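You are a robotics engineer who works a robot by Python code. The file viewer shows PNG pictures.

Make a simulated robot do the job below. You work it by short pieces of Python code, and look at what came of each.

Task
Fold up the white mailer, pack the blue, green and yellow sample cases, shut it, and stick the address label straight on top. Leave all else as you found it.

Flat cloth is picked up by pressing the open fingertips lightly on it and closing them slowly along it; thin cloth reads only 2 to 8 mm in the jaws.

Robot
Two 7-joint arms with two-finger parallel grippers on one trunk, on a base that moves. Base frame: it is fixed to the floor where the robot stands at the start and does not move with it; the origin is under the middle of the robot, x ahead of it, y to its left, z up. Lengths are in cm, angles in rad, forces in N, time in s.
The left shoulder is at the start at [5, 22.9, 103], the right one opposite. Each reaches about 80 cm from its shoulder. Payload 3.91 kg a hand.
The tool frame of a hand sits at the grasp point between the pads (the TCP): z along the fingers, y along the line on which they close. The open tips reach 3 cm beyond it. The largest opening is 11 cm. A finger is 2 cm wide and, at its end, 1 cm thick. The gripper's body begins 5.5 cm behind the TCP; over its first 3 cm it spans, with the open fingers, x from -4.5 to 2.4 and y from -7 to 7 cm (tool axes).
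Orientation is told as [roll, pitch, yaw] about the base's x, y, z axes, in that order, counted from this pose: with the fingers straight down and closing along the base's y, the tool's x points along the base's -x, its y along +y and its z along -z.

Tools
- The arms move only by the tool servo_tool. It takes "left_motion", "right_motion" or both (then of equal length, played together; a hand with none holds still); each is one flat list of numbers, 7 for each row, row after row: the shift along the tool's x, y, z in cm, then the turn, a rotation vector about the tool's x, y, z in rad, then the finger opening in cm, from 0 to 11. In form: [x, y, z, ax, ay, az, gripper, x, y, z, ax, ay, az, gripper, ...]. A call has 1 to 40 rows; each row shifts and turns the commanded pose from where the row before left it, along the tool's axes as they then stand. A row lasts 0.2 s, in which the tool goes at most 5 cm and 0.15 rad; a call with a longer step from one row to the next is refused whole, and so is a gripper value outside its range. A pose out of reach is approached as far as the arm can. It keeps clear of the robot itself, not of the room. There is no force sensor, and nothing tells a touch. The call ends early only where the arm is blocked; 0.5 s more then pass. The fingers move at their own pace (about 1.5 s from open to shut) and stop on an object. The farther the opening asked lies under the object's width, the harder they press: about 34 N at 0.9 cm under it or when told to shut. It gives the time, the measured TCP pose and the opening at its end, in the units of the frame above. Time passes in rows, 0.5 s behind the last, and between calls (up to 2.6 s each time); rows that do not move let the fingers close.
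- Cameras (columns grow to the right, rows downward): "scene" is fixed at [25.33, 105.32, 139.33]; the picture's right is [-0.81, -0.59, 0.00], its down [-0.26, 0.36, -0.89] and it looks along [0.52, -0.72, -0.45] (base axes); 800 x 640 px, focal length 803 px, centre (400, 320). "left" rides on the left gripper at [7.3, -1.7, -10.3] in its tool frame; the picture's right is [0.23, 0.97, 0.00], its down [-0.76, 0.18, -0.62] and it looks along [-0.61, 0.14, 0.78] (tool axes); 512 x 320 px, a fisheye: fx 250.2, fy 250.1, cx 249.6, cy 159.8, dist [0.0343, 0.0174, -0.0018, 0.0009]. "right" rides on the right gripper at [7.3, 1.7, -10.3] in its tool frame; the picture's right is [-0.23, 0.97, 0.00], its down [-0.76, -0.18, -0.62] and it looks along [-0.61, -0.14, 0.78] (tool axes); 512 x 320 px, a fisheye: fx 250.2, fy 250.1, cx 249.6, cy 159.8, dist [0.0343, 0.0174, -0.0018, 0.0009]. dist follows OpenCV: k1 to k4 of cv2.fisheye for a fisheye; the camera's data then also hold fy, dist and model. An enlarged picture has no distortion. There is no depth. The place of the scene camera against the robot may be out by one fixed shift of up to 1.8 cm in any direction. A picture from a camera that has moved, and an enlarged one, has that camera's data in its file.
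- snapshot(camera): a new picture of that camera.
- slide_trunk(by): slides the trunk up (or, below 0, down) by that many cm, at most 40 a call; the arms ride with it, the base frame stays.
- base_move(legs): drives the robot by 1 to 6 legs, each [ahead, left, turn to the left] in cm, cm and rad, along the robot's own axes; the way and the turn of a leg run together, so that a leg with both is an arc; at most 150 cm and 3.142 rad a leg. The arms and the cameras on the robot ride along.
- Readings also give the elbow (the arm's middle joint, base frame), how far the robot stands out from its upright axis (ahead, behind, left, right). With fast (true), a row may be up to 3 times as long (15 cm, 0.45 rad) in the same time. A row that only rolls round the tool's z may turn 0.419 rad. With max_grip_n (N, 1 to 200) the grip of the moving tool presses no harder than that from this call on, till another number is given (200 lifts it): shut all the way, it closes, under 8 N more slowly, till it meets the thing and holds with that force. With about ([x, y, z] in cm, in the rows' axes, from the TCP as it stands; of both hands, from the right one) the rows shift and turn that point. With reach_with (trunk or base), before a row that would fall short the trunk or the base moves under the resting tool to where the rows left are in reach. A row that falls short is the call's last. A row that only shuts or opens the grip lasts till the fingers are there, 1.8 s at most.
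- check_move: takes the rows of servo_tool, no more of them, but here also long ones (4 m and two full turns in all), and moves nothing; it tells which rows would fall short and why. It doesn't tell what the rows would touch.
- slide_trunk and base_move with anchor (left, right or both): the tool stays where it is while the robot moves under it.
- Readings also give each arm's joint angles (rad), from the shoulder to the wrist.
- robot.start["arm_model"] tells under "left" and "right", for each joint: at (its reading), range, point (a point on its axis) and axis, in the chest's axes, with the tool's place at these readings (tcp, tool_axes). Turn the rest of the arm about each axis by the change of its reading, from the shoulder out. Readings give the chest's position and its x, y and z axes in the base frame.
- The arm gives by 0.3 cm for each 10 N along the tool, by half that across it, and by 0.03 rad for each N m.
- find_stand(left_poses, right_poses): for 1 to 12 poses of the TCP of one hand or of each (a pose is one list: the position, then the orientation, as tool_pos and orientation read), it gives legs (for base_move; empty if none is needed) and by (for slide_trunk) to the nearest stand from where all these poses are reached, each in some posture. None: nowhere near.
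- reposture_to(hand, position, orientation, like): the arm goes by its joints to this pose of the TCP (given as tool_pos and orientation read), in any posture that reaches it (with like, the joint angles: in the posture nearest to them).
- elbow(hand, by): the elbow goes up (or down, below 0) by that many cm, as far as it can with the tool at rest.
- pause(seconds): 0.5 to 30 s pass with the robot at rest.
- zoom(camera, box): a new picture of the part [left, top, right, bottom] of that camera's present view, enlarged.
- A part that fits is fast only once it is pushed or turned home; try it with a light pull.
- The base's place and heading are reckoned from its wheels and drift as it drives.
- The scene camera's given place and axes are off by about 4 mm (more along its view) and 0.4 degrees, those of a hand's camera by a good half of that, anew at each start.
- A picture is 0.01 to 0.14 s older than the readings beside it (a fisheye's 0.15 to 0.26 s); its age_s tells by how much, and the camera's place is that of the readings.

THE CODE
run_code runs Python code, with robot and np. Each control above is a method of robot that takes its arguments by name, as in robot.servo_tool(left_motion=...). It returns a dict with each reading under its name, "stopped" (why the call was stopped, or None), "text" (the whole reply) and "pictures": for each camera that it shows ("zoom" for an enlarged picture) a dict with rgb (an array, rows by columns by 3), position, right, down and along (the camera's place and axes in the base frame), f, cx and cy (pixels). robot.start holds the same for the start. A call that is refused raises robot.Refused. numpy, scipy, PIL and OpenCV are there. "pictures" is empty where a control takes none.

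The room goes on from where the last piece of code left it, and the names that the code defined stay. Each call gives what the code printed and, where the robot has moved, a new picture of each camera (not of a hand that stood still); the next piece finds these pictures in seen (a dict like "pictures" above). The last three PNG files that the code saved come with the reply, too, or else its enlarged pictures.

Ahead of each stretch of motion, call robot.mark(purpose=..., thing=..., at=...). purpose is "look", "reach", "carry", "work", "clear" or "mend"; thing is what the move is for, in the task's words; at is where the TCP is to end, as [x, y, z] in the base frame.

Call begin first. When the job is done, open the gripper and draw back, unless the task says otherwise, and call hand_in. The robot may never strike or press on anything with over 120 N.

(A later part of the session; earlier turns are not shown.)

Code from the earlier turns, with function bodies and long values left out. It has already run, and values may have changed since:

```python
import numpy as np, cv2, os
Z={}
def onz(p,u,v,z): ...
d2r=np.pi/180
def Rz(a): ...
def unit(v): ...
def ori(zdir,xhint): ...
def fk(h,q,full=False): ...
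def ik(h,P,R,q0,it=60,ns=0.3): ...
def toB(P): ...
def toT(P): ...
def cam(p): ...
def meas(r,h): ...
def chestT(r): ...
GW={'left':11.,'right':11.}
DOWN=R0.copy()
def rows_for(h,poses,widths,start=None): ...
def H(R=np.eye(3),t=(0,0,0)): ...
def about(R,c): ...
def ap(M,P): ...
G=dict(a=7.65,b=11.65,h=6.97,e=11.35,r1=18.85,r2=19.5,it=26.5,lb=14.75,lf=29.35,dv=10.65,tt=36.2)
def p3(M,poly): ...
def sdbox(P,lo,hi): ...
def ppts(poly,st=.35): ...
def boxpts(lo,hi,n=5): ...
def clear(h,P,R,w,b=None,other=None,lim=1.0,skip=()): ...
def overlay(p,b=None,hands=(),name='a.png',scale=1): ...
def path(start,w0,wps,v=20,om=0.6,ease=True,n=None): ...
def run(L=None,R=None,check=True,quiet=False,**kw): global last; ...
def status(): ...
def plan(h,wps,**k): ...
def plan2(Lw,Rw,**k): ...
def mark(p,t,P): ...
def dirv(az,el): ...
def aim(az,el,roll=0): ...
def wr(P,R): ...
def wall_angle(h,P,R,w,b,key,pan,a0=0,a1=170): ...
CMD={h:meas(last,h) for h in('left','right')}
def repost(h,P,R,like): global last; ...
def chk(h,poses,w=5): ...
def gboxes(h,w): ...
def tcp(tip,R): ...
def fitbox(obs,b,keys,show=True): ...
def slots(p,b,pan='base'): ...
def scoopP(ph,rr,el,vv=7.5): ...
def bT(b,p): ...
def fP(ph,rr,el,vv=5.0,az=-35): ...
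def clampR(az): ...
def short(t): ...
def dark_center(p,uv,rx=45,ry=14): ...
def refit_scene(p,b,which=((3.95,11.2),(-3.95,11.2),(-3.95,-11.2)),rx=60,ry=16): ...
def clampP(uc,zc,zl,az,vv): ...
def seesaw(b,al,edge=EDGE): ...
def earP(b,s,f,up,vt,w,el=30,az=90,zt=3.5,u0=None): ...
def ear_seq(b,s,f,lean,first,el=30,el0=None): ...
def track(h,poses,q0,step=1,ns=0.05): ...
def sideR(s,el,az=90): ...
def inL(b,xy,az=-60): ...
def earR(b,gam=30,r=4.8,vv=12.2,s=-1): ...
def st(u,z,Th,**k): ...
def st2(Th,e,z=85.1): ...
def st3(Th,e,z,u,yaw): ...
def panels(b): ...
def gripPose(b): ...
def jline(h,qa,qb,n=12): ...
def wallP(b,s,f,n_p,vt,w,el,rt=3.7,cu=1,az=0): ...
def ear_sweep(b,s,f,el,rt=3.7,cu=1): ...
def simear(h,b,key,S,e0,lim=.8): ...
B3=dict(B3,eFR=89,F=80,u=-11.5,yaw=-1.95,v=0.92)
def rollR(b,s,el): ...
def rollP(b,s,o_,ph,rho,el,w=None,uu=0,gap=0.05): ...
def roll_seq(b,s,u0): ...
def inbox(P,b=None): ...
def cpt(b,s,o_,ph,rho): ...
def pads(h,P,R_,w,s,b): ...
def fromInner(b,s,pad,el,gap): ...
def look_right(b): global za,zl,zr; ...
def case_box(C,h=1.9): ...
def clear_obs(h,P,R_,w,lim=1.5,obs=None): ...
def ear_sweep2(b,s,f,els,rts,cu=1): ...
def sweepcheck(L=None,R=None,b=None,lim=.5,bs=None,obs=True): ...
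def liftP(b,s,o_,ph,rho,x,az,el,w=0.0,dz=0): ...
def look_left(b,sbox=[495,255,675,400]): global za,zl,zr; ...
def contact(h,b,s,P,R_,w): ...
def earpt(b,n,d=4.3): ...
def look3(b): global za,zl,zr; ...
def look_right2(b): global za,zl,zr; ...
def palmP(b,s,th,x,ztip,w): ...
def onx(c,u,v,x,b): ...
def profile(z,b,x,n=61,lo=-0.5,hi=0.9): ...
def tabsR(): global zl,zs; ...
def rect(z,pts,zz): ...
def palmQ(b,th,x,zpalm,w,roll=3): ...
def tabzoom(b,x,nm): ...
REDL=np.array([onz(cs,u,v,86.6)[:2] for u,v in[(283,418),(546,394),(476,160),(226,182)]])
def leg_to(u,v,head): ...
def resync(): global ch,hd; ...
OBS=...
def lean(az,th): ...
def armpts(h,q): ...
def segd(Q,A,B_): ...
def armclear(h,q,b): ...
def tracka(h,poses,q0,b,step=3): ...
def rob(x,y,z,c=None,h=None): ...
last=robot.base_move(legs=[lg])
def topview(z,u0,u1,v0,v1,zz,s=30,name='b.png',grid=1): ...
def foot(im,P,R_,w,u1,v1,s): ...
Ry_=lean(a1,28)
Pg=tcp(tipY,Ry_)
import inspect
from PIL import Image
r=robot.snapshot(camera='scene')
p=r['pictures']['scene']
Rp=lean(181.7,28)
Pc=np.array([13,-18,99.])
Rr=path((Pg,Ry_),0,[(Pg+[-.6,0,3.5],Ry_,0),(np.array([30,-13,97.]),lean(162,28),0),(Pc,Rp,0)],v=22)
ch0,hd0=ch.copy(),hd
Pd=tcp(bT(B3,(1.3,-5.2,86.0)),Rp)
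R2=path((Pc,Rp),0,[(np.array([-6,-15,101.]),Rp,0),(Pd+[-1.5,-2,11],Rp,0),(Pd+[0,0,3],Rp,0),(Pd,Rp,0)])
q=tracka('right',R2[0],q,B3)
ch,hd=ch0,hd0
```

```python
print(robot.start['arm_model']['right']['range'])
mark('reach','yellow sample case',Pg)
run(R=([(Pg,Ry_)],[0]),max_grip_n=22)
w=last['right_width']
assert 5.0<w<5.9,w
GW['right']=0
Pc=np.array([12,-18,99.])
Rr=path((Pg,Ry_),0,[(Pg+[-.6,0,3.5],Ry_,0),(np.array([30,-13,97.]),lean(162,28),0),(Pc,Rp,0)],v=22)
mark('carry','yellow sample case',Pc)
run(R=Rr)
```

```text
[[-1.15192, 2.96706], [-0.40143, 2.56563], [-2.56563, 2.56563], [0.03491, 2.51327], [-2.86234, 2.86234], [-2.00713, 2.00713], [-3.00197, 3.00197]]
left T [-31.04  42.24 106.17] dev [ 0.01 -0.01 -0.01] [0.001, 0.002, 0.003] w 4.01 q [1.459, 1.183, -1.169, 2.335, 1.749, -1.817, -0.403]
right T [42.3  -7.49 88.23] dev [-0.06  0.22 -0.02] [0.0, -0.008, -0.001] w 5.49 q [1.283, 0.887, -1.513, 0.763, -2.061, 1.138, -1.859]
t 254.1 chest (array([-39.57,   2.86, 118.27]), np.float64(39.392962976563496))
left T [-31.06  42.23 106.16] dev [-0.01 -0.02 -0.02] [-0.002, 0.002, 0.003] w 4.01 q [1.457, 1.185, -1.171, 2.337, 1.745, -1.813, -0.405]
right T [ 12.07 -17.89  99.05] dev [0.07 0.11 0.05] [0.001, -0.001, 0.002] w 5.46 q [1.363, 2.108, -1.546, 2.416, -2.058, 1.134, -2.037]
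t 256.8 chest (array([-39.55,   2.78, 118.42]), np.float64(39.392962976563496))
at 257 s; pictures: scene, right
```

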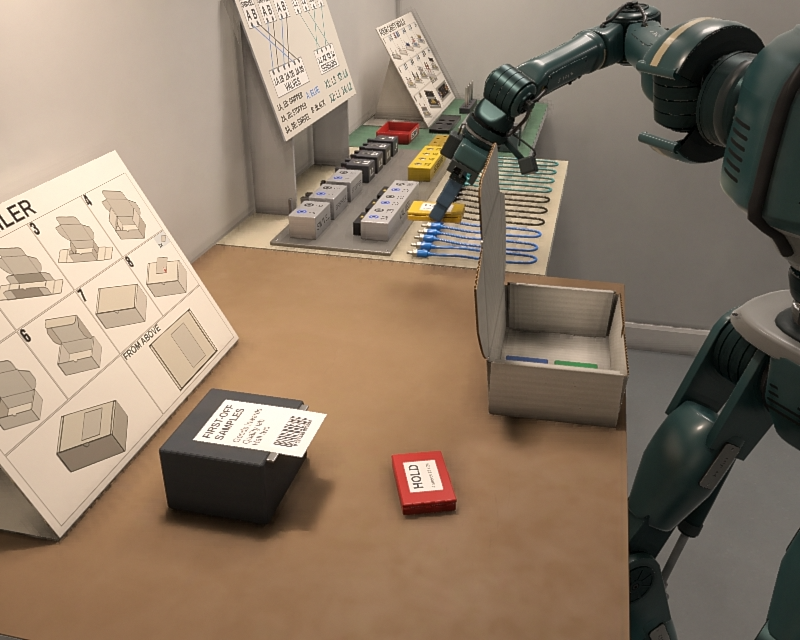

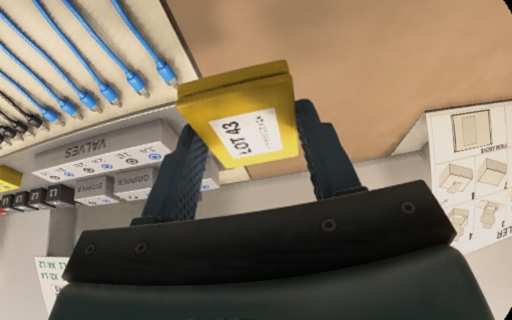

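```python
print(G)
LB=G['lb']
def flap_pose(b,h,r0=8.7,s0=4.2,tilt=10):
    s=1 if h=='left' else -1
    M=panels(b)['dL' if s>0 else 'dR'][0]
    tip=ap(M,[LB+r0,s*(G['dv']+s0),0.]);c,sn=np.cos(tilt*d2r),np.sin(tilt*d2r)
    R_=ori(M[:3,:3]@[-c,-s*sn,0],M[:3,:3]@[-sn,s*c,0])
    return tcp(tip,R_),R_
def sim(ub,vb=8.0):
    global ch,hd
    ch0,hd0=ch.copy(),hd
    try:
        q=np.array(last['right_joint angles'])
        for f in np.linspace(0,1,9)[1:]:
            ch=ch0+(np.array([ub,vb,ch0[2]])-ch0)*f;hd=hd0+(1.7-hd0)*f
            q,ep,er=ik('right',Rz(-hd)@(Pc-ch),Rz(-hd)@Rp,q,it=14,ns=.05)
        print('anch',np.round(q,2),ep)
        Pd=tcp(bT(B3,(1.3,-5.0,86.0)),Rp)
        R2=path((Pc,Rp),0,[(np.array([-6,-15,101.]),Rp,0),(Pd+[-1.5,-2,11],Rp,0),(Pd+[0,0,3],Rp,0),(Pd,Rp,0)])
        q=tracka('right',R2[0],q,B3,step=99)
        P1,R1=flap_pose(B3,'right')
        R3=path((Pd,Rp),0,[(Pd+[-1,0,11],Rp,0),(P1-7*R1[:,2]+[-3,0,0],R1,0),(P1,R1,0)])
        print('R to flap');q=tracka('right',R3[0],q,B3,step=5)
        P1l,R1l=flap_pose(B3,'left')
        L0=(rob(31.5,25,106),ori(DOWN,dirv(91.7,0)))
        L3=path(L0,0,[(P1l-7*R1l[:,2],R1l,0),(P1l,R1l,0)])
        print('L to flap');ql=tracka('left',L3[0],last['left_joint angles'],B3,step=5)
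        bs=[dict(B3,dL=a,dR=a) for a in np.linspace(0,92,12)]+[dict(B3,dL=92,dR=92,lid=a) for a in np.linspace(-1.4,48,9)]
        print('R twist');q=tracka('right',[flap_pose(x,'right') for x in bs],q,B3,step=4)
        print('L twist');ql=tracka('left',[flap_pose(x,'left') for x in bs],ql,B3,step=4)
        return q,ql
    finally:
        ch,hd=ch0,hd0
qR,qL=sim(-53)
print(robot.start['arm_model']['left']['range'])
```

```text
{'a': 7.65, 'b': 11.65, 'h': 6.97, 'e': 11.35, 'r1': 18.85, 'r2': 19.5, 'it': 26.5, 'lb': 14.75, 'lf': 29.35, 'dv': 10.65, 'tt': 36.2}
anch [ 1.45  0.75 -1.46  1.32 -1.94  1.17 -2.51] 1.464821375527116e-14
0 [ 10. -18.  99.] [ 1.46  0.8  -1.47  1.42 -1.95  1.18 -2.46] 0.0 elb [-24. -35. 116.] [33.3 32.3 11.6 11.4]
14 [-8.  4. 89.] [ 1.38  0.44 -1.79  1.93 -2.35  1.36 -1.49] 0.0 elb [-19. -25. 112.] [22.5 21.5 13.4 13.2]
R to flap
0 [-8.  4. 90.] [ 1.41  0.44 -1.78  1.95 -2.31  1.38 -1.49] 0.0 elb [-19. -25. 113.] [22.8 21.8 13.7 13.5]
5 [ -9.   4. 103.] [ 1.68  0.54 -1.64  2.05 -1.92  1.41 -1.83] 0.0 elb [-19. -28. 121.] [28.4 27.4 14.9 14.7]
10 [ -6.  -1. 108.] [ 1.76  0.72 -1.56  1.91 -1.53  1.37 -2.73] 0.0 elb [-23. -33. 123.] [34.1 33.1 14.3 14.1]
12 [ -5.  -4. 109.] [ 1.56  0.75 -1.27  1.82 -1.53  1.58 -2.99] 1.0 elb [-23. -34. 119.] [33.  32.  15.1 14.9]
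13 [ -4.  -5. 110.] [ 1.56  0.79 -1.27  1.82 -1.49  1.6  -2.99] 2.3 elb [-24. -35. 119.] [34.2 33.2 15.9 15.7]
14 [ -3.  -6. 110.] [ 1.59  0.75 -1.27  1.84 -1.47  1.65 -2.99] 3.9 elb [-23. -34. 119.] [33.3 32.3 16.2 16. ]
15 [ -3.  -6. 110.] [ 1.29  0.66 -0.86  1.82 -1.58  1.93 -2.99] 5.4 elb [-22. -32. 113.] [29.2 28.2 16.7 16.5]
16 [ -2.  -7. 111.] [ 1.38  0.55 -0.92  1.87 -1.55  2.   -2.99] 10.3 elb [-20. -29. 114.] [26.2 25.2 18.  17.8]
17 [ -1.  -7. 111.] [ 1.4   0.54 -0.95  1.88 -1.51  2.   -2.99] 12.3 elb [-20. -28. 115.] [26.  25.  18.2 18.1]
18 [  0.  -7. 109.] [ 1.38  0.55 -0.9   1.8  -1.49  2.   -2.99] 11.8 elb [-20. -29. 114.] [26.2 25.2 17.4 17.2]
19 [  1.  -6. 105.] [ 1.37  0.75 -1.13  1.81 -1.47  1.73 -2.99] 9.6 elb [-23. -34. 115.] [31.9 30.9 13.1 12.9]
20 [  2.  -6. 104.] [ 1.33  0.8  -1.13  1.77 -1.48  1.71 -2.99] 9.4 elb [-24. -35. 114.] [33.2 32.2 12.9 12.7]
Traceback (most recent call last):
  File "code168", line 34, in <module>
    qR,qL=sim(-53)
          ~~~^^^^^
  File "code168", line 26, in sim
    L3=path(L0,0,[(P1l-7*R1l[:,2],R1l,0),(P1l,R1l,0)])
  File "code17", line 50, in path
    Ps=np.array([start[0]]+[np.array(x[0],float) for x in wps]);Rs=Rot.from_matrix([start[1]]+[x[1] for x in wps]);ws=np.array([w0]+[x[2] for x in wps],float)
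                                                                   ~~~~~~~~~~~~~~~^^^^^^^^^^^^^^^^^^^^^^^^^^^^^^^^
ValueError: setting an array element with a sequence. The requested array has an inhomogeneous shape after 3 dimensions. The detected shape was (3, 3, 3) + inhomogeneous part.
at 257 s; pictures: none, as the robot has not moved
```

```python
def flap_pose(b,h,r0=None,s0=4.2,tilt=None):
    s=1 if h=='left' else -1
    r0=r0 or (8.9 if s>0 else 9.1);tilt=tilt if tilt is not None else (10 if s>0 else 14)
    M=panels(b)['dL' if s>0 else 'dR'][0]
    tip=ap(M,[LB+r0,s*(G['dv']+s0),0.]);c,sn=np.cos(tilt*d2r),np.sin(tilt*d2r)
    R_=ori(M[:3,:3]@[-c,-s*sn,0],M[:3,:3]@np.array([-sn,s*c,0])*s)
    return tcp(tip,R_),R_
def sim(ub,vb=8.0):
    global ch,hd
    ch0,hd0=ch.copy(),hd
    try:
        q=np.array(last['right_joint angles'])
        for f in np.linspace(0,1,9)[1:]:
            ch=ch0+(np.array([ub,vb,ch0[2]])-ch0)*f;hd=hd0+(1.7-hd0)*f
            q,ep,er=ik('right',Rz(-hd)@(Pc-ch),Rz(-hd)@Rp,q,it=14,ns=.05)
        print('anch',np.round(q,2),ep)
        Pd=tcp(bT(B3,(1.3,-5.0,86.0)),Rp)
        R2=path((Pc,Rp),0,[(np.array([-6,-15,101.]),Rp,0),(Pd+[-1.5,-2,11],Rp,0),(Pd+[0,0,3],Rp,0),(Pd,Rp,0)])
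        q=tracka('right',R2[0],q,B3,step=99)
        P1,R1=flap_pose(B3,'right')
        R3=path((Pd,Rp),0,[(Pd+[-1,0,11],Rp,0),(P1-7*R1[:,2]+[-3,0,0],R1,0),(P1,R1,0)])
        print('R to flap');q=tracka('right',R3[0],q,B3,step=5)
        P1l,R1l=flap_pose(B3,'left')
        L0=(rob(31.5,25,106),lean(91.7,0))
        L3=path(L0,0,[(P1l-7*R1l[:,2],R1l,0),(P1l,R1l,0)])
        print('L to flap');ql=tracka('left',L3[0],last['left_joint angles'],B3,step=5)
        bs=[dict(B3,dL=a,dR=a) for a in np.linspace(0,92,12)]+[dict(B3,dL=92,dR=92,lid=a) for a in np.linspace(-1.4,48,9)]
        print('R twist');q=tracka('right',[flap_pose(x,'right') for x in bs],q,B3,step=4)
        print('L twist');ql=tracka('left',[flap_pose(x,'left') for x in bs],ql,B3,step=4)
        for x in bs[::2]:
            a,c=flap_pose(x,'left'),flap_pose(x,'right')
            print(round(x['dL']),round(x['lid']),clear('left',*a,.3,x,other=('right',*c,.3),lim=1.5,skip=('dL',))[:3],clear('right',*c,.3,x,lim=1.5,skip=('dR',))[:3])
        return q,ql
    finally:
        ch,hd=ch0,hd0
qR,qL=sim(-54)
print(robot.start['arm_model']['left']['range'])
```

```text
anch [ 1.45  0.72 -1.46  1.26 -1.93  1.16 -2.54] 2.929642751054232e-14
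0 [ 10. -18.  99.] [ 1.46  0.77 -1.47  1.36 -1.94  1.18 -2.49] 0.0 elb [-24. -34. 116.] [33.2 32.2 11.6 11.4]
14 [-8.  4. 89.] [ 1.38  0.43 -1.79  1.89 -2.34  1.35 -1.52] 0.0 elb [-20. -25. 113.] [23.1 22.1 13.4 13.2]
R to flap
0 [-8.  4. 90.] [ 1.41  0.44 -1.78  1.92 -2.3   1.37 -1.52] 0.0 elb [-20. -25. 113.] [23.4 22.4 13.7 13.5]
5 [ -9.   4. 103.] [ 1.65  0.47 -1.6   1.96 -1.9   1.54 -1.41] 0.0 elb [-19. -26. 121.] [26.9 25.9 14.5 14.3]
10 [ -7.  -1. 108.] [ 1.75  0.57 -1.54  1.78 -1.56  1.61 -1.18] 0.0 elb [-21. -29. 123.] [31.  30.  13.1 12.9]
15 [ -3.  -6. 110.] [ 1.8   0.65 -1.57  1.52 -1.3   1.63 -0.99] 0.0 elb [-23. -31. 124.] [33.7 32.7 14.6 14.4]
20 [  1.  -6. 106.] [ 1.72  0.57 -1.64  1.26 -1.21  1.53 -0.88] 0.0 elb [-21. -29. 122.] [30.5 29.5 11.  10.8]
21 [  2.  -6. 104.] [ 1.7   0.56 -1.65  1.24 -1.22  1.51 -0.89] 0.0 elb [-21. -29. 122.] [29.7 28.7  9.7  9.5]
L to flap
0 [-21.  34. 107.] [ 1.49  1.14 -1.2   2.27  1.74 -1.81 -0.42] 0.0 elb [-36.  59. 118.] [43.6 44.2 25.4 25.2]
5 [ -3.  29. 111.] [ 1.69  0.66 -1.4   1.43  1.74 -1.79 -0.79] 0.0 elb [-25.  49. 122.] [32.9 31.9 15.9 15.7]
10 [  2.  25. 108.] [ 1.7   0.48 -1.51  1.13  1.82 -1.69 -0.93] 0.0 elb [-22.  44. 122.] [28.6 27.6 12.3 12.1]
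12 [  1.  25. 104.] [ 1.64  0.5  -1.55  1.2   1.8  -1.6  -0.91] 0.0 elb [-22.  45. 120.] [28.1 27.1  8.7  8.5]
R twist
0 [  2.  -6. 104.] [ 1.7   0.56 -1.65  1.24 -1.22  1.5  -0.89] 0.0 elb [-21. -29. 122.] [29.7 28.7  9.7  9.5]
4 [ -1.  -5. 104.] [ 1.77  0.65 -1.72  1.52 -1.31  1.37 -0.13] 0.0 elb [-22. -31. 123.] [33.1 32.1  9.6  9.4]
8 [ -3.  -3. 105.] [ 1.84  0.61 -1.78  1.66 -1.43  1.35  0.63] 0.0 elb [-22. -30. 125.] [33.2 32.2  9.2  9. ]
12 [ -3.  -1. 105.] [ 1.87  0.5  -1.81  1.65 -1.47  1.4   1.15] 0.0 elb [-21. -27. 126.] [31.5 30.5  8.6  8.4]
16 [ -8.  -1. 102.] [ 1.88  0.61 -1.92  2.15 -2.07  1.3   1.69] 0.0 elb [-22. -30. 126.] [33.7 32.7 16.8 16.6]
20 [-11.  -1.  97.] [ 1.69  0.51 -2.15  2.36 -2.83  1.6   2.14] 0.0 elb [-20. -28. 120.] [28.2 27.1 23.3 24.3]
L twist
0 [  1.  25. 104.] [ 1.65  0.52 -1.56  1.23  1.8  -1.59 -0.84] 0.0 elb [-22.  45. 121.] [28.5 27.5  8.7  8.5]
4 [ -2.  24. 104.] [ 1.7   0.6  -1.61  1.47  1.76 -1.49 -0.12] 0.0 elb [-24.  48. 122.] [31.2 30.2  8.6  8.4]
8 [ -3.  22. 104.] [ 1.75  0.57 -1.67  1.58  1.7  -1.47  0.61] 0.0 elb [-23.  47. 123.] [31.3 30.3  8.2  8. ]
12 [ -4.  20. 104.] [ 1.79  0.48 -1.71  1.57  1.68 -1.49  1.11] 0.0 elb [-22.  45. 124.] [30.  29.   7.7  7.5]
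16 [ -9.  20. 102.] [ 1.8   0.61 -1.83  2.1   1.14 -1.35  1.6 ] 0.0 elb [-24.  48. 124.] [33.1 32.1 15.6 15.4]
20 [-12.  20.  97.] [ 1.61  0.57 -2.02  2.35  0.38 -1.58  2.01] 0.0 elb [-23.  47. 119.] [29.  28.  23.2 23.4]
0 -1 [] []
17 -1 [] []
33 -1 [] []
50 -1 [] []
67 -1 [(1.41, 'xbox', 'tuck')] []
84 -1 [(1.28, 'xbox', 'tuck')] []
92 -1 [(1.15, 'xbox', 'tuck')] []
92 11 [(1.15, 'xbox', 'tuck')] []
92 23 [(1.15, 'xbox', 'tuck')] []
92 36 [(1.15, 'xbox', 'tuck')] []
92 48 [(1.15, 'xbox', 'tuck')] []
[[-1.15192, 2.96706], [-0.40143, 2.56563], [-2.56563, 2.56563], [0.03491, 2.51327], [-2.86234, 2.86234], [-2.00713, 2.00713], [-3.00197, 3.00197]]
at 257 s; pictures: none, as the robot has not moved
```

```python
lg=leg_to(-54.5,8.0,1.7);print(lg)
mark('carry','yellow sample case',Pc)
last=robot.base_move(legs=[lg],anchor='right');print(last['stopped']);resync()
```

```text
[-12.383310221678242, 10.473631287644949, -0.6578663087733552]
None
left T [-23.24  33.61 106.09] dev [0. 0. 0.] [0.0, 0.0, 0.0] w 4.01 q [1.461, 1.183, -1.169, 2.335, 1.751, -1.819, -0.403]
right T [ 12.08 -18.7   99.13] dev [0. 0. 0.] [0.0, 0.0, 0.0] w 5.46 q [1.461, 0.695, -1.456, 1.218, -1.92, 1.161, -2.574]
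t 262.9 chest (array([-54.42,   8.06, 118.21]), np.float64(1.119382261824505))
at 263 s; pictures: scene, right, left
```

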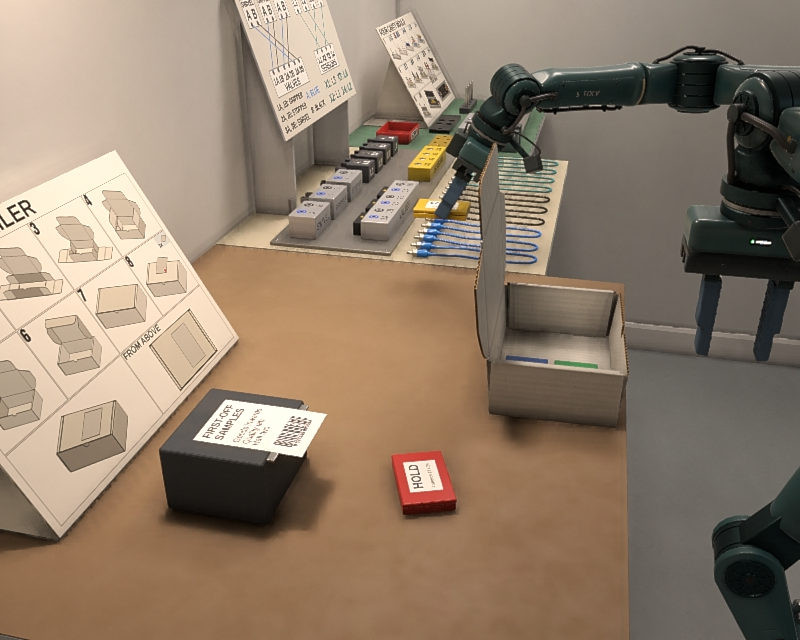

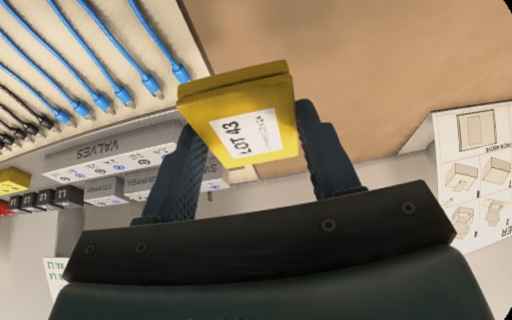

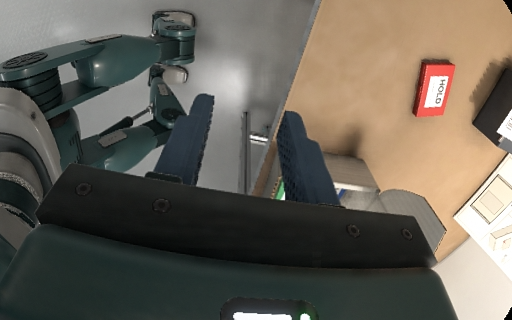

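```python
z=robot.zoom(camera='left',box=[300,40,480,260])['pictures']['zoom'];Z['s3L']=z
overlay(z,B3,name='a.png')
im=topview(z,-2,12,29,44,86.65,s=45,name=None)
for p in REDL: cv2.circle(im,(int((44-p[1])*45),int((12-p[0])*45)),4,(0,255,0),1)
Image.fromarray(im).save('b.png')
print(z['rgb'].shape)
```

```text
(512, 512, 3)
at 263 s; pictures: a.png, b.png
```

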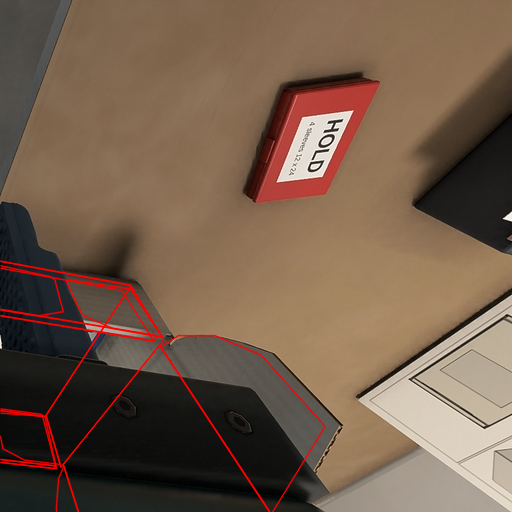

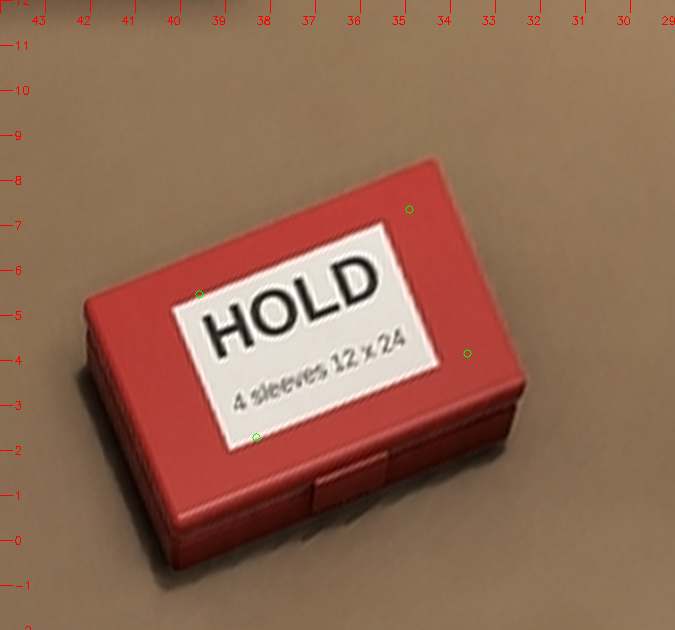

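```python
B3=dict(B3,u=-7.5,v=9.65)
Rp=lean(181.7,28)
Pd=tcp(bT(B3,(0.6,-4.7,86.0)),Rp)
Pa=Pd+[-1.2,0,9]
R2=plan('right',[(np.array([-4,-16.5,100.]),Rp,0),(np.array([-10,-6,99.5]),Rp,0),(Pa,Rp,0)],v=22)
sweepcheck(R=(R2[0],[5.5]*len(R2[0])),b=B3,lim=2)
# held case clearance to box
def casepts(P,R_):
    c=P+3*R_[:,2]+Rz(1.7)@[.5,0,.2]
    return boxpts(np.array([-4.25,-2.8,-.8]),np.array([4.25,2.8,.8]))@Rz(1.7).T+c
Q=np.vstack([p3(M,ppts(poly)) for n,(M,poly) in panels(B3).items() if n!='base'])
from scipy.spatial import cKDTree
kd=cKDTree(Q);print([round(float(kd.query(casepts(*p))[0].min()),1) for p in R2[0]])
mark('carry','yellow sample case',Pd)
run(R=R2)
```

```text
[11.1, 9.3, 8.4, 7.7, 6.7, 5.1, 4.4, 4.4, 3.6, 3.0, 3.2, 4.1]
left T [-23.24  33.6  106.09] dev [ 0.01 -0.01  0.  ] [0.001, 0.0, 0.0] w 4.01 q [1.454, 1.185, -1.173, 2.337, 1.742, -1.812, -0.405]
right T [-9.46  4.8  97.49] dev [-0.09 -0.13 -0.16] [-0.0, 0.003, 0.002] w 5.46 q [1.401, 0.429, -1.538, 1.991, -2.213, 1.585, -1.607]
t 265.9 chest (array([-54.28,   8.02, 118.54]), np.float64(1.119382261824505))
at 266 s; pictures: scene, right
```

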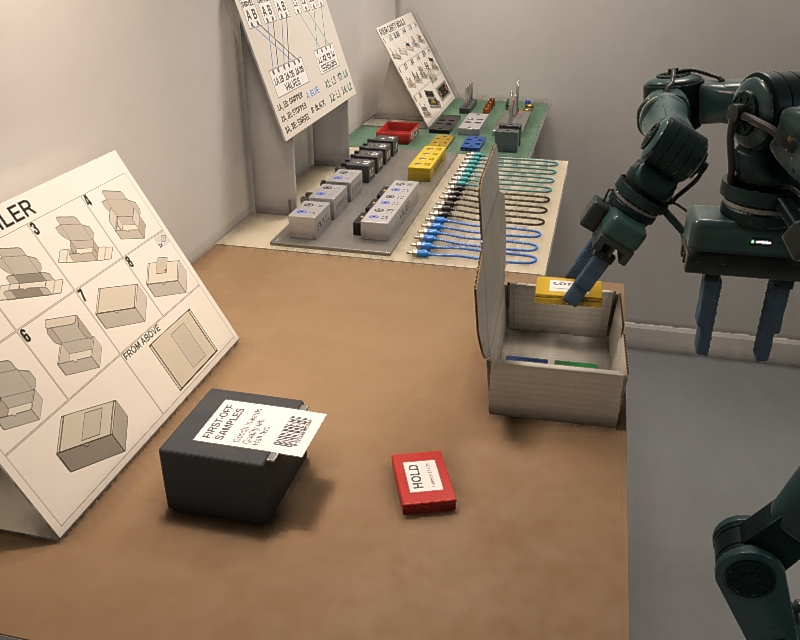

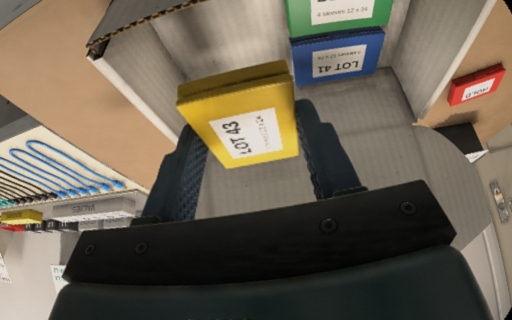

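```python
p=robot.snapshot(camera='right')['pictures']['right'];Z['yR']=p
overlay(p,B3,name='a.png',scale=2.5)
z=robot.zoom(camera='right',box=[60,0,260,200])['pictures']['zoom'];Z['yR1']=z;overlay(z,B3,name='b.png',scale=1.5)
z=robot.zoom(camera='right',box=[280,0,500,220])['pictures']['zoom'];Z['yR2']=z;overlay(z,B3,name='c.png',scale=1.5)
```

```text
at 266 s; pictures: a.png, b.png, c.png
```

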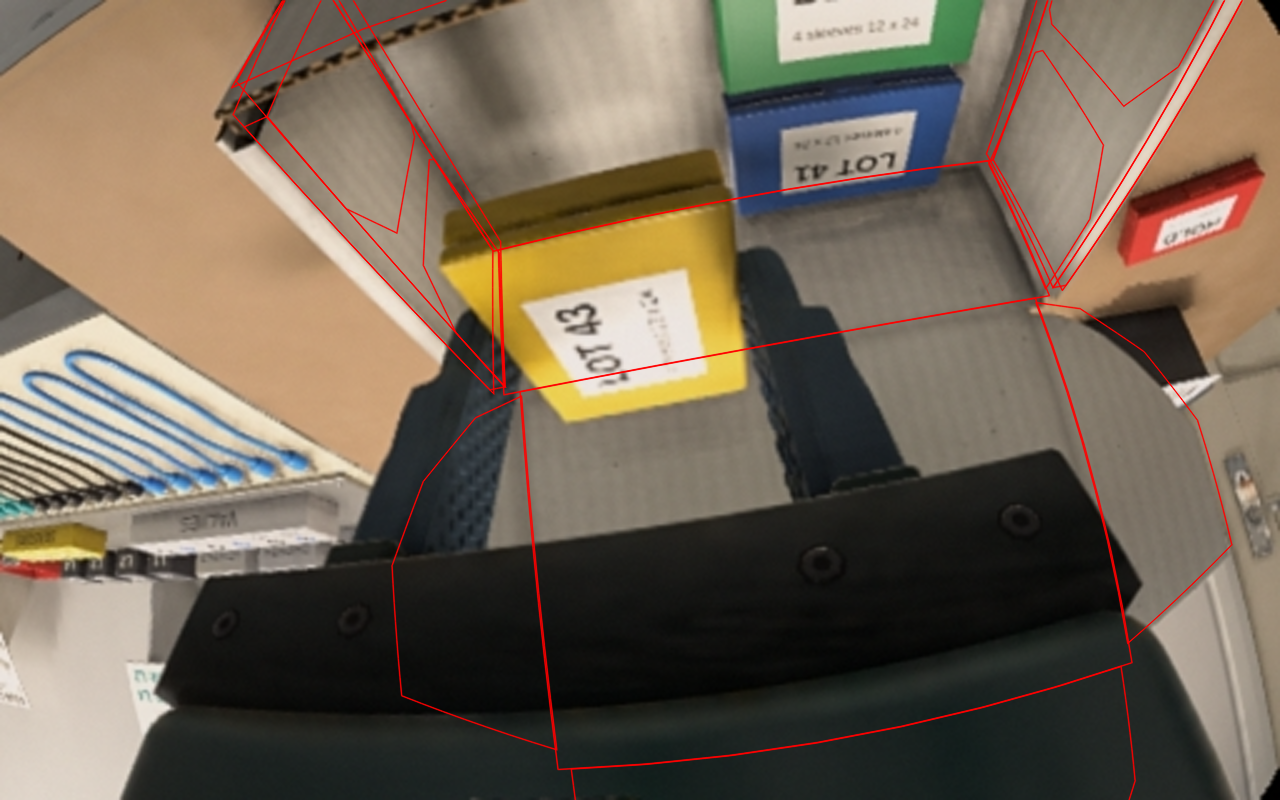

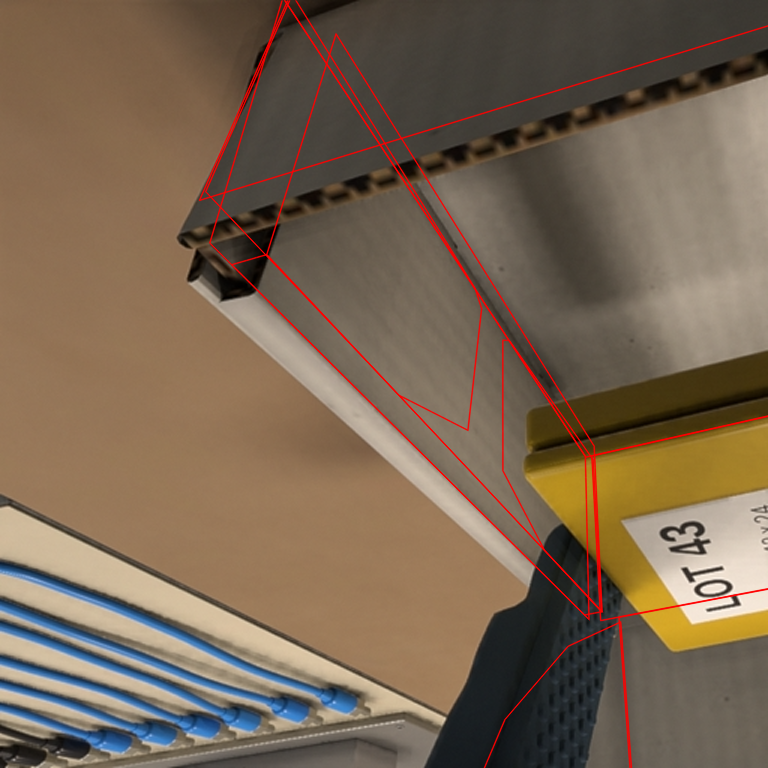

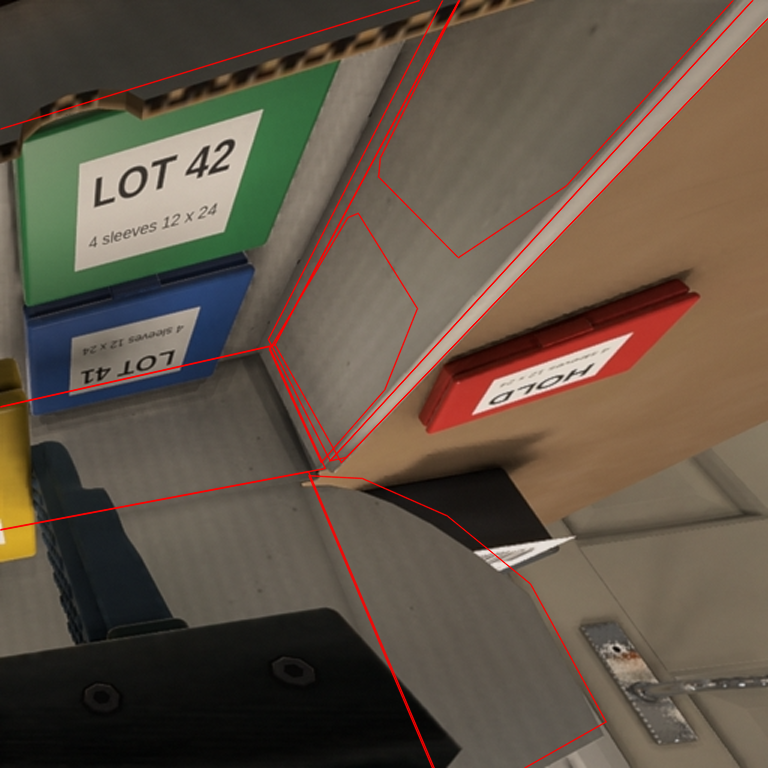

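```python
c1,c2=cam(Z['yR1']),cam(Z['yR2'])
def ib(c,u,v,z,s=1.5): return np.round(inbox(onz(c,(u+.5)/s-.5,(v+.5)/s-.5,z))[:2],2)
print('front top', ib(c1,181,241,92.1),ib(c1,450,158,92.1),ib(c1,760,66,92.1),ib(c2,160,102,92.1),ib(c2,430,22,92.1))
print('R roll outer',ib(c1,189,278,92.3),ib(c1,527,584,92.3),'inner',ib(c1,256,293,92.3),ib(c1,540,545,92.3))
print('L roll inner',ib(c2,725,3,92.3),ib(c2,322,455,92.3),'outer',ib(c2,765,18,92.3),ib(c2,336,472,92.3))
print('green',ib(c2,25,306,86.9),ib(c2,263,243,86.9),'blue',ib(c2,33,414,86.9),ib(c2,213,377,86.9),ib(c2,254,266,86.9))
print('back floor corner',ib(c2,259,354,85.3))
print('red label',[np.round(onz(c2,u/1.5,v/1.5,86.65)[:2],2) for u,v in[(633,333),(591,385),(473,414),(490,368)]])
```

```text
front top [ -7.6  -12.23] [-7.64 -7.5 ] [-7.63 -2.75] [-7.73  1.12] [-7.71  5.63]
R roll outer [ -7.15 -12.51] [  4.51 -12.43] inner [ -6.62 -11.75] [  2.52 -11.02]
L roll inner [-6.78 10.73] [ 6.71 10.61] outer [-6.34 11.79] [ 8.57 12.07]
green [ 0.32 -0.81] [0.21 7.73] blue [ 6.69 -0.68] [6.89 7.98] [1.1  7.74]
back floor corner [ 7.91 10.99]
red label [array([ 2.51, 38.99]), array([ 6.7, 41. ]), array([ 7.53, 35.54]), array([ 3.16, 33.09])]
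at 266 s; pictures: none, as the robot has not moved
```

```python
B3=dict(B3,u=-7.15,v=9.38)
Pd=tcp(bT(B3,(0.9,-5.05,85.98)),Rp)
R2=plan('right',[(Pd+[0,0.1,2.5],Rp,0),(Pd+[0,0.1,.1],Rp,0)],v=12)
sweepcheck(R=(R2[0],[6.4]*len(R2[0])),b=B3,lim=.6)
mark('carry','yellow sample case',Pd)
run(R=R2)
```

```text
5 right [-7.5  4.4 88.7] [(0.3, 'tip+', 'base'), (0.3, 'tip-', 'base'), (0.31, 'body', 'iR'), (0.31, 'body', 'rR')]
left T [-23.24  33.61 106.1 ] dev [0.   0.   0.01] [0.001, 0.0, 0.0] w 4.01 q [1.454, 1.185, -1.173, 2.337, 1.742, -1.812, -0.405]
right T [-7.55  4.43 88.69] dev [-0.04  0.01 -0.04] [-0.001, -0.001, 0.0] w 5.46 q [1.269, 0.426, -1.658, 1.852, -2.389, 1.403, -1.623]
t 267.3 chest (array([-54.29,   8.01, 118.55]), np.float64(1.119382261824505))
at 267 s; pictures: scene, right
```

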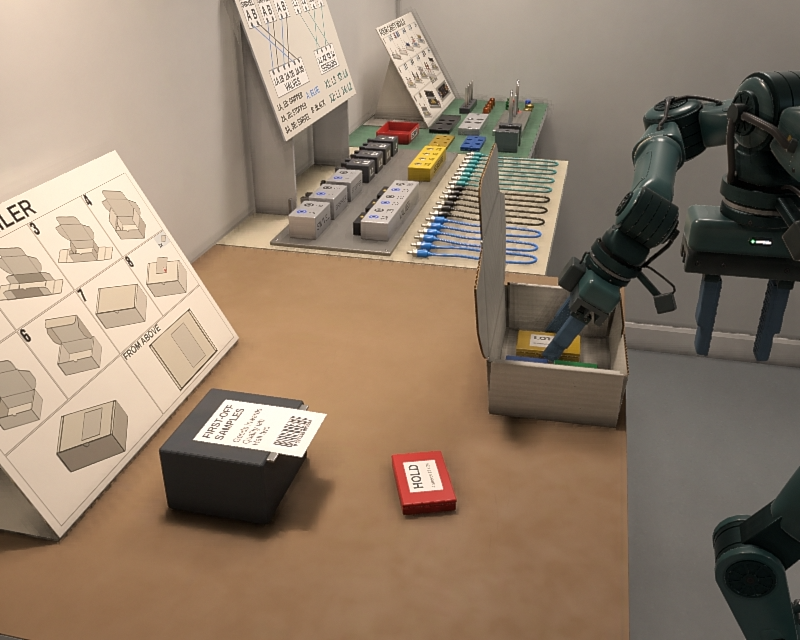

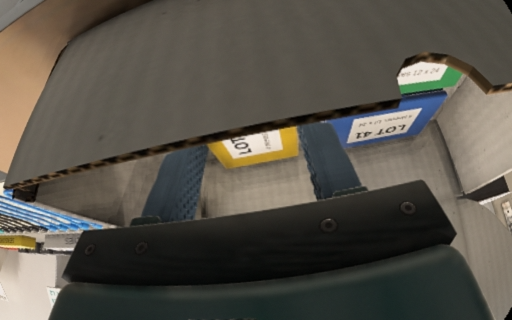

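```python
P0=CMD['right'][0]
Pl,Rl=flap_pose(B3,'left');Pr,Rr_=flap_pose(B3,'right')
Hl=Pl-5.6*Rl[:,2];Hr=Pr-5.4*Rr_[:,2]
Rw=[(P0+[-.3,.1,4],Rp,6.3),(P0+[-1,-.5,11],lean(172,22),6.0),(Hr+[-4.5,2.5,.5],ori(unit([.15,.17,-1]),dirv(118,0)),4.5),(Hr,Rr_,4)]
GW['right']=6.3
Lw=[(Hl+[-7,2,.5],Rl,4),(Hl,Rl,4)]
Lp,Rp_=plan2(Lw,Rw,v=20,om=.7)
GW['right']=0
sweepcheck(L=Lp,R=Rp_,b=B3,lim=1.2)
print(len(Lp[0]),short(chk('left',Lp[0])),short(chk('right',Rp_[0])))
```

```text
17 ok ok
at 267 s; pictures: scene
```

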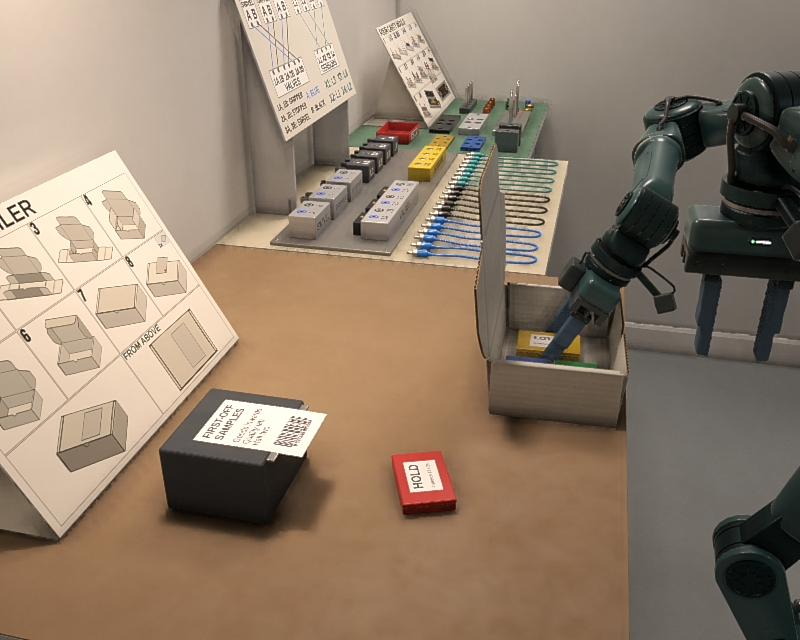

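```python
mark('clear','yellow sample case',P0+[-1,-.5,11])
run(R=([CMD['right']],[6.3]),quiet=True);print(last['right_width'])
mark('reach','white mailer (dust flaps)',Hr)
run(L=Lp,R=Rp_,max_grip_n=200)
```

```text
6.24
left T [  2.35  26.06 109.46] dev [ 0.1   0.06 -0.06] [-0.003, 0.003, -0.0] w 4.01 q [1.625, 0.454, -1.306, 1.051, 1.674, -1.819, -0.963]
right T [  2.8   -7.29 109.47] dev [-0.11 -0.08  0.05] [-0.005, 0.002, -0.002] w 4.0 q [1.546, 0.445, -1.152, 1.066, -1.539, 1.847, -0.911]
t 272.1 chest (array([-54.47,   7.98, 118.06]), np.float64(1.119382261824505))
at 272 s; pictures: scene, right, left
```

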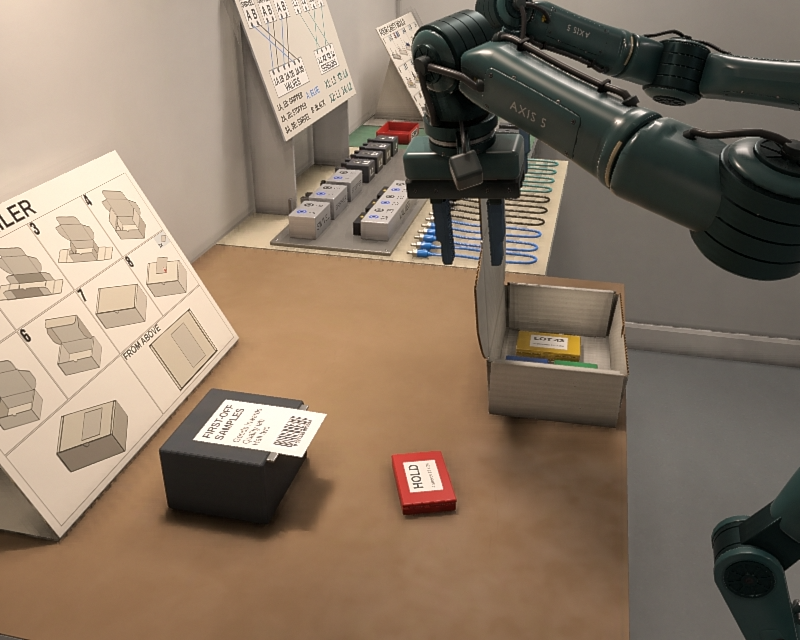

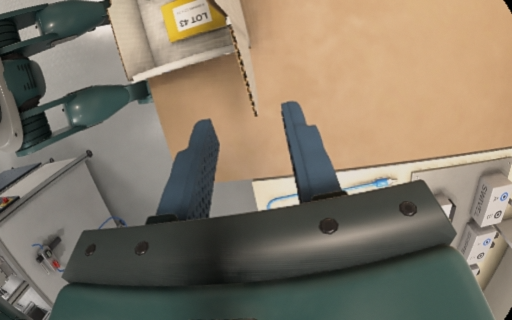

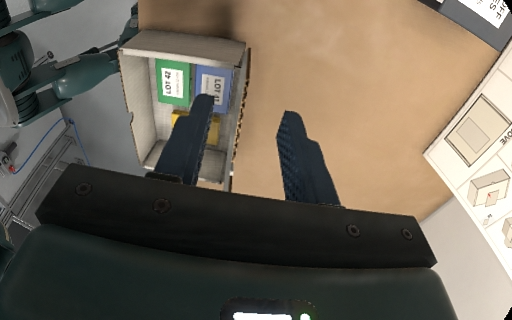

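```python
z=robot.zoom(camera='left',box=[100,10,310,220])['pictures']['zoom'];Z['fL']=z;overlay(z,B3,name='a.png',scale=2)
z=robot.zoom(camera='right',box=[100,0,300,160])['pictures']['zoom'];Z['fR']=z;overlay(z,B3,name='b.png',scale=2)
z=robot.zoom(camera='scene',box=[420,180,660,440])['pictures']['zoom'];Z['fS']=z;overlay(z,dict(B3,u=-7.2,v=9.05),hands=[('left',*meas(last,'left'),4)],name='c.png',scale=1.4)
```

```text
at 272 s; pictures: a.png, b.png, c.png
```

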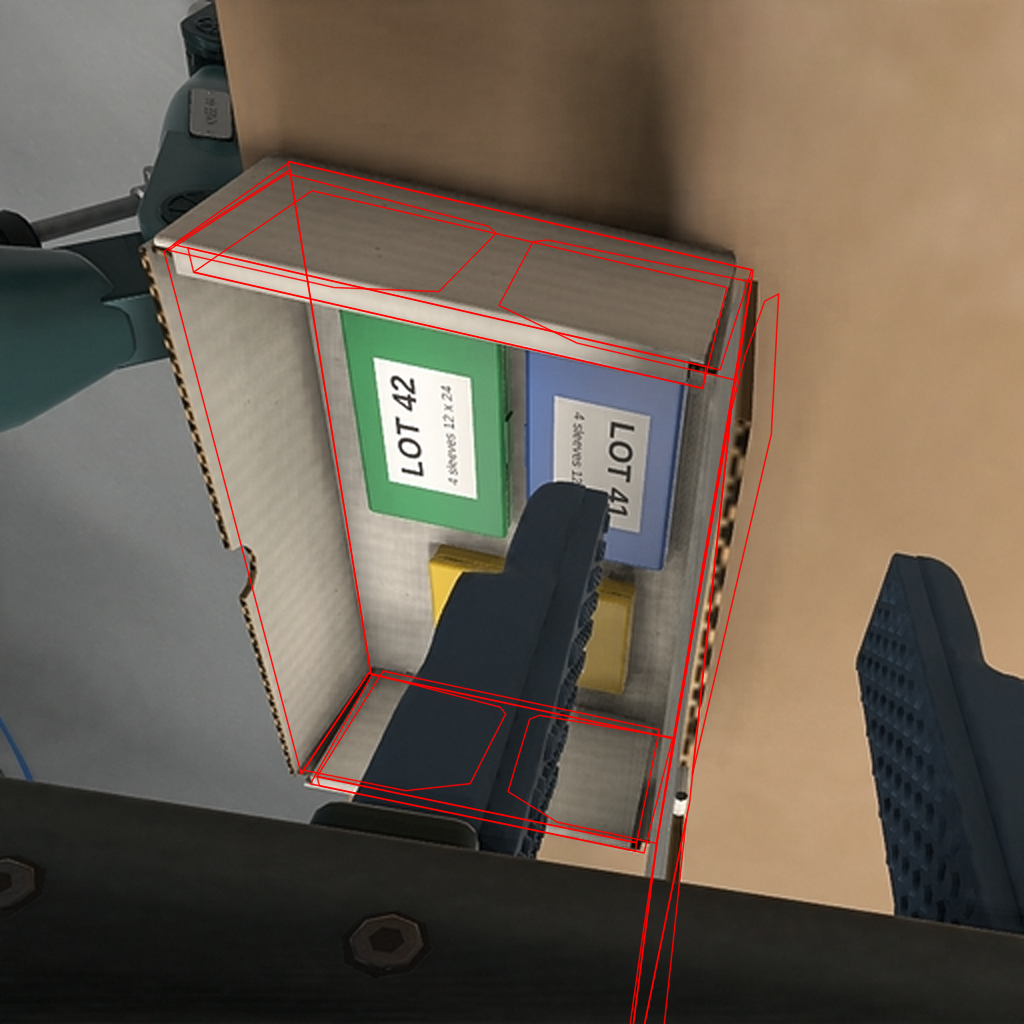

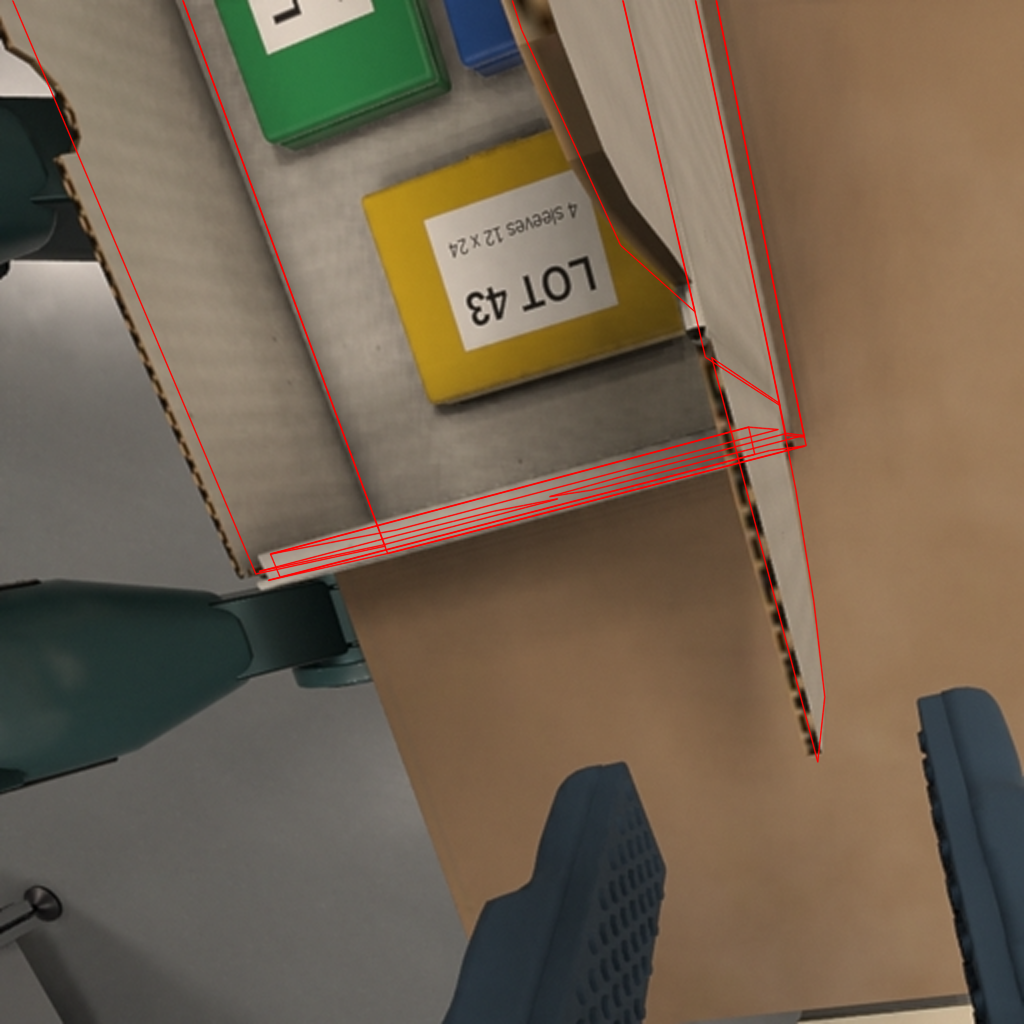

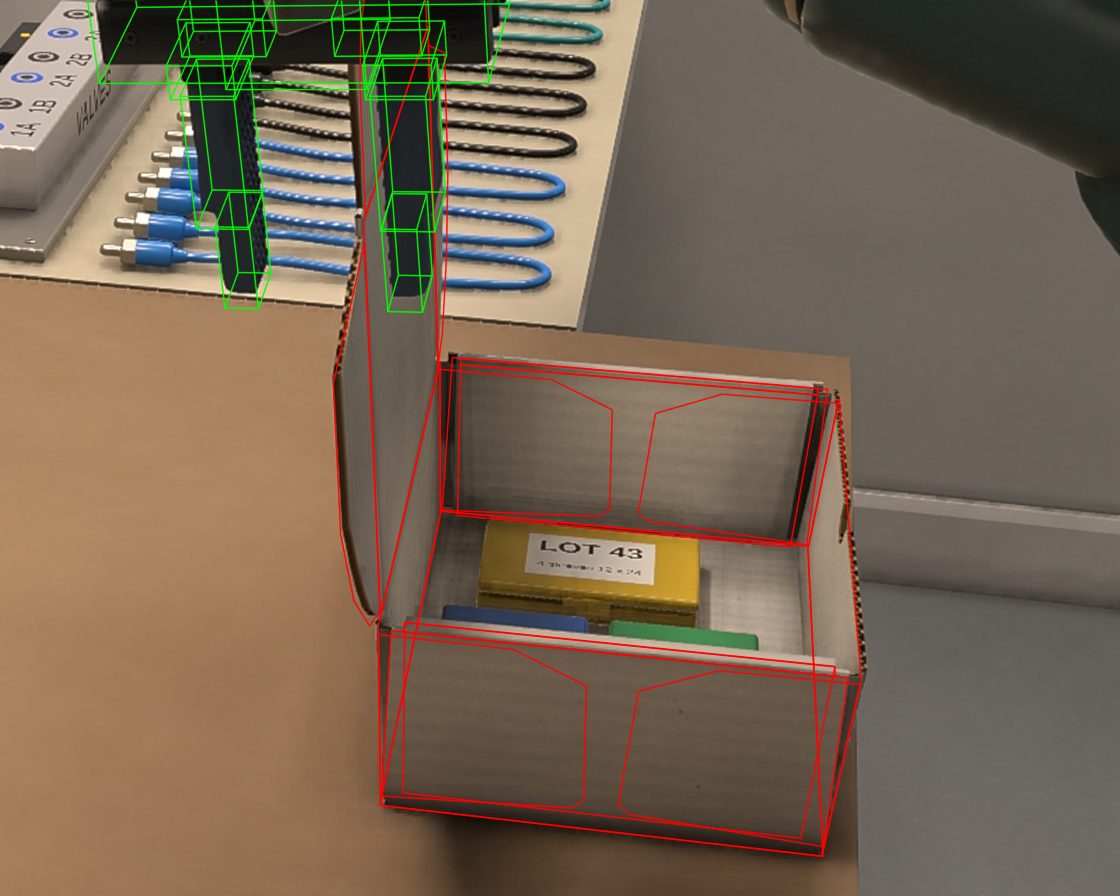

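```python
cl,cr=cam(Z['fL']),cam(Z['fR'])
s2=lambda u,v:((u+.5)/2-.5,(v+.5)/2-.5)
oL=[(cl,'dL',(26.35,16.85,0),*s2(746,426)),(cl,'dL',(21.1,16.85,0),*s2(752,283)),(cl,'lid',(29.35,10.2,0),*s2(681,803)),(cl,'front',(-14.62,11.6,0),*s2(146,247)),(cl,'front',(-14.62,-11.6,0),*s2(296,773)),(cl,'front',(-14.62,1.45,0),*s2(226,546)),(cl,'front',(-14.62,-1.45,0),*s2(244,599))]
oR=[(cr,'dR',(26.35,-16.85,0),*s2(814,755)),(cr,'lid',(29.35,-10.2,0),*s2(693,322)),(cr,'front',(-14.62,-11.6,0),*s2(241,577)),(cr,'front',(-14.62,-1.45,0),*s2(60,157)),(cr,'front',(-14.62,1.45,0),*s2(8,48))]
BL=fitbox(oL,B3,['u','v','yaw','lid','dL'])
BR=fitbox(oR,dict(B3,yaw=BL['yaw']),['u','v','lid','dR'])
z=robot.zoom(camera='left',box=[160,40,340,220])['pictures']['zoom'];overlay(z,BL,hands=[('left',*meas(last,'left'),4.01)],name='a.png',scale=2)
z=robot.zoom(camera='right',box=[160,30,340,210])['pictures']['zoom'];overlay(z,BR,hands=[('right',*meas(last,'right'),4.0)],name='b.png',scale=2)
```

```text
{'u': -7.59, 'v': 9.37, 'yaw': 2.27, 'lid': -3.01, 'dL': -1.93} res [0.07 0.02 0.17 0.14 0.15 0.19 0.18]
{'u': -7.72, 'v': 9.46, 'lid': -3.04, 'dR': -0.37} res [0.07 0.29 0.2  0.4  0.23]
at 272 s; pictures: a.png, b.png
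```

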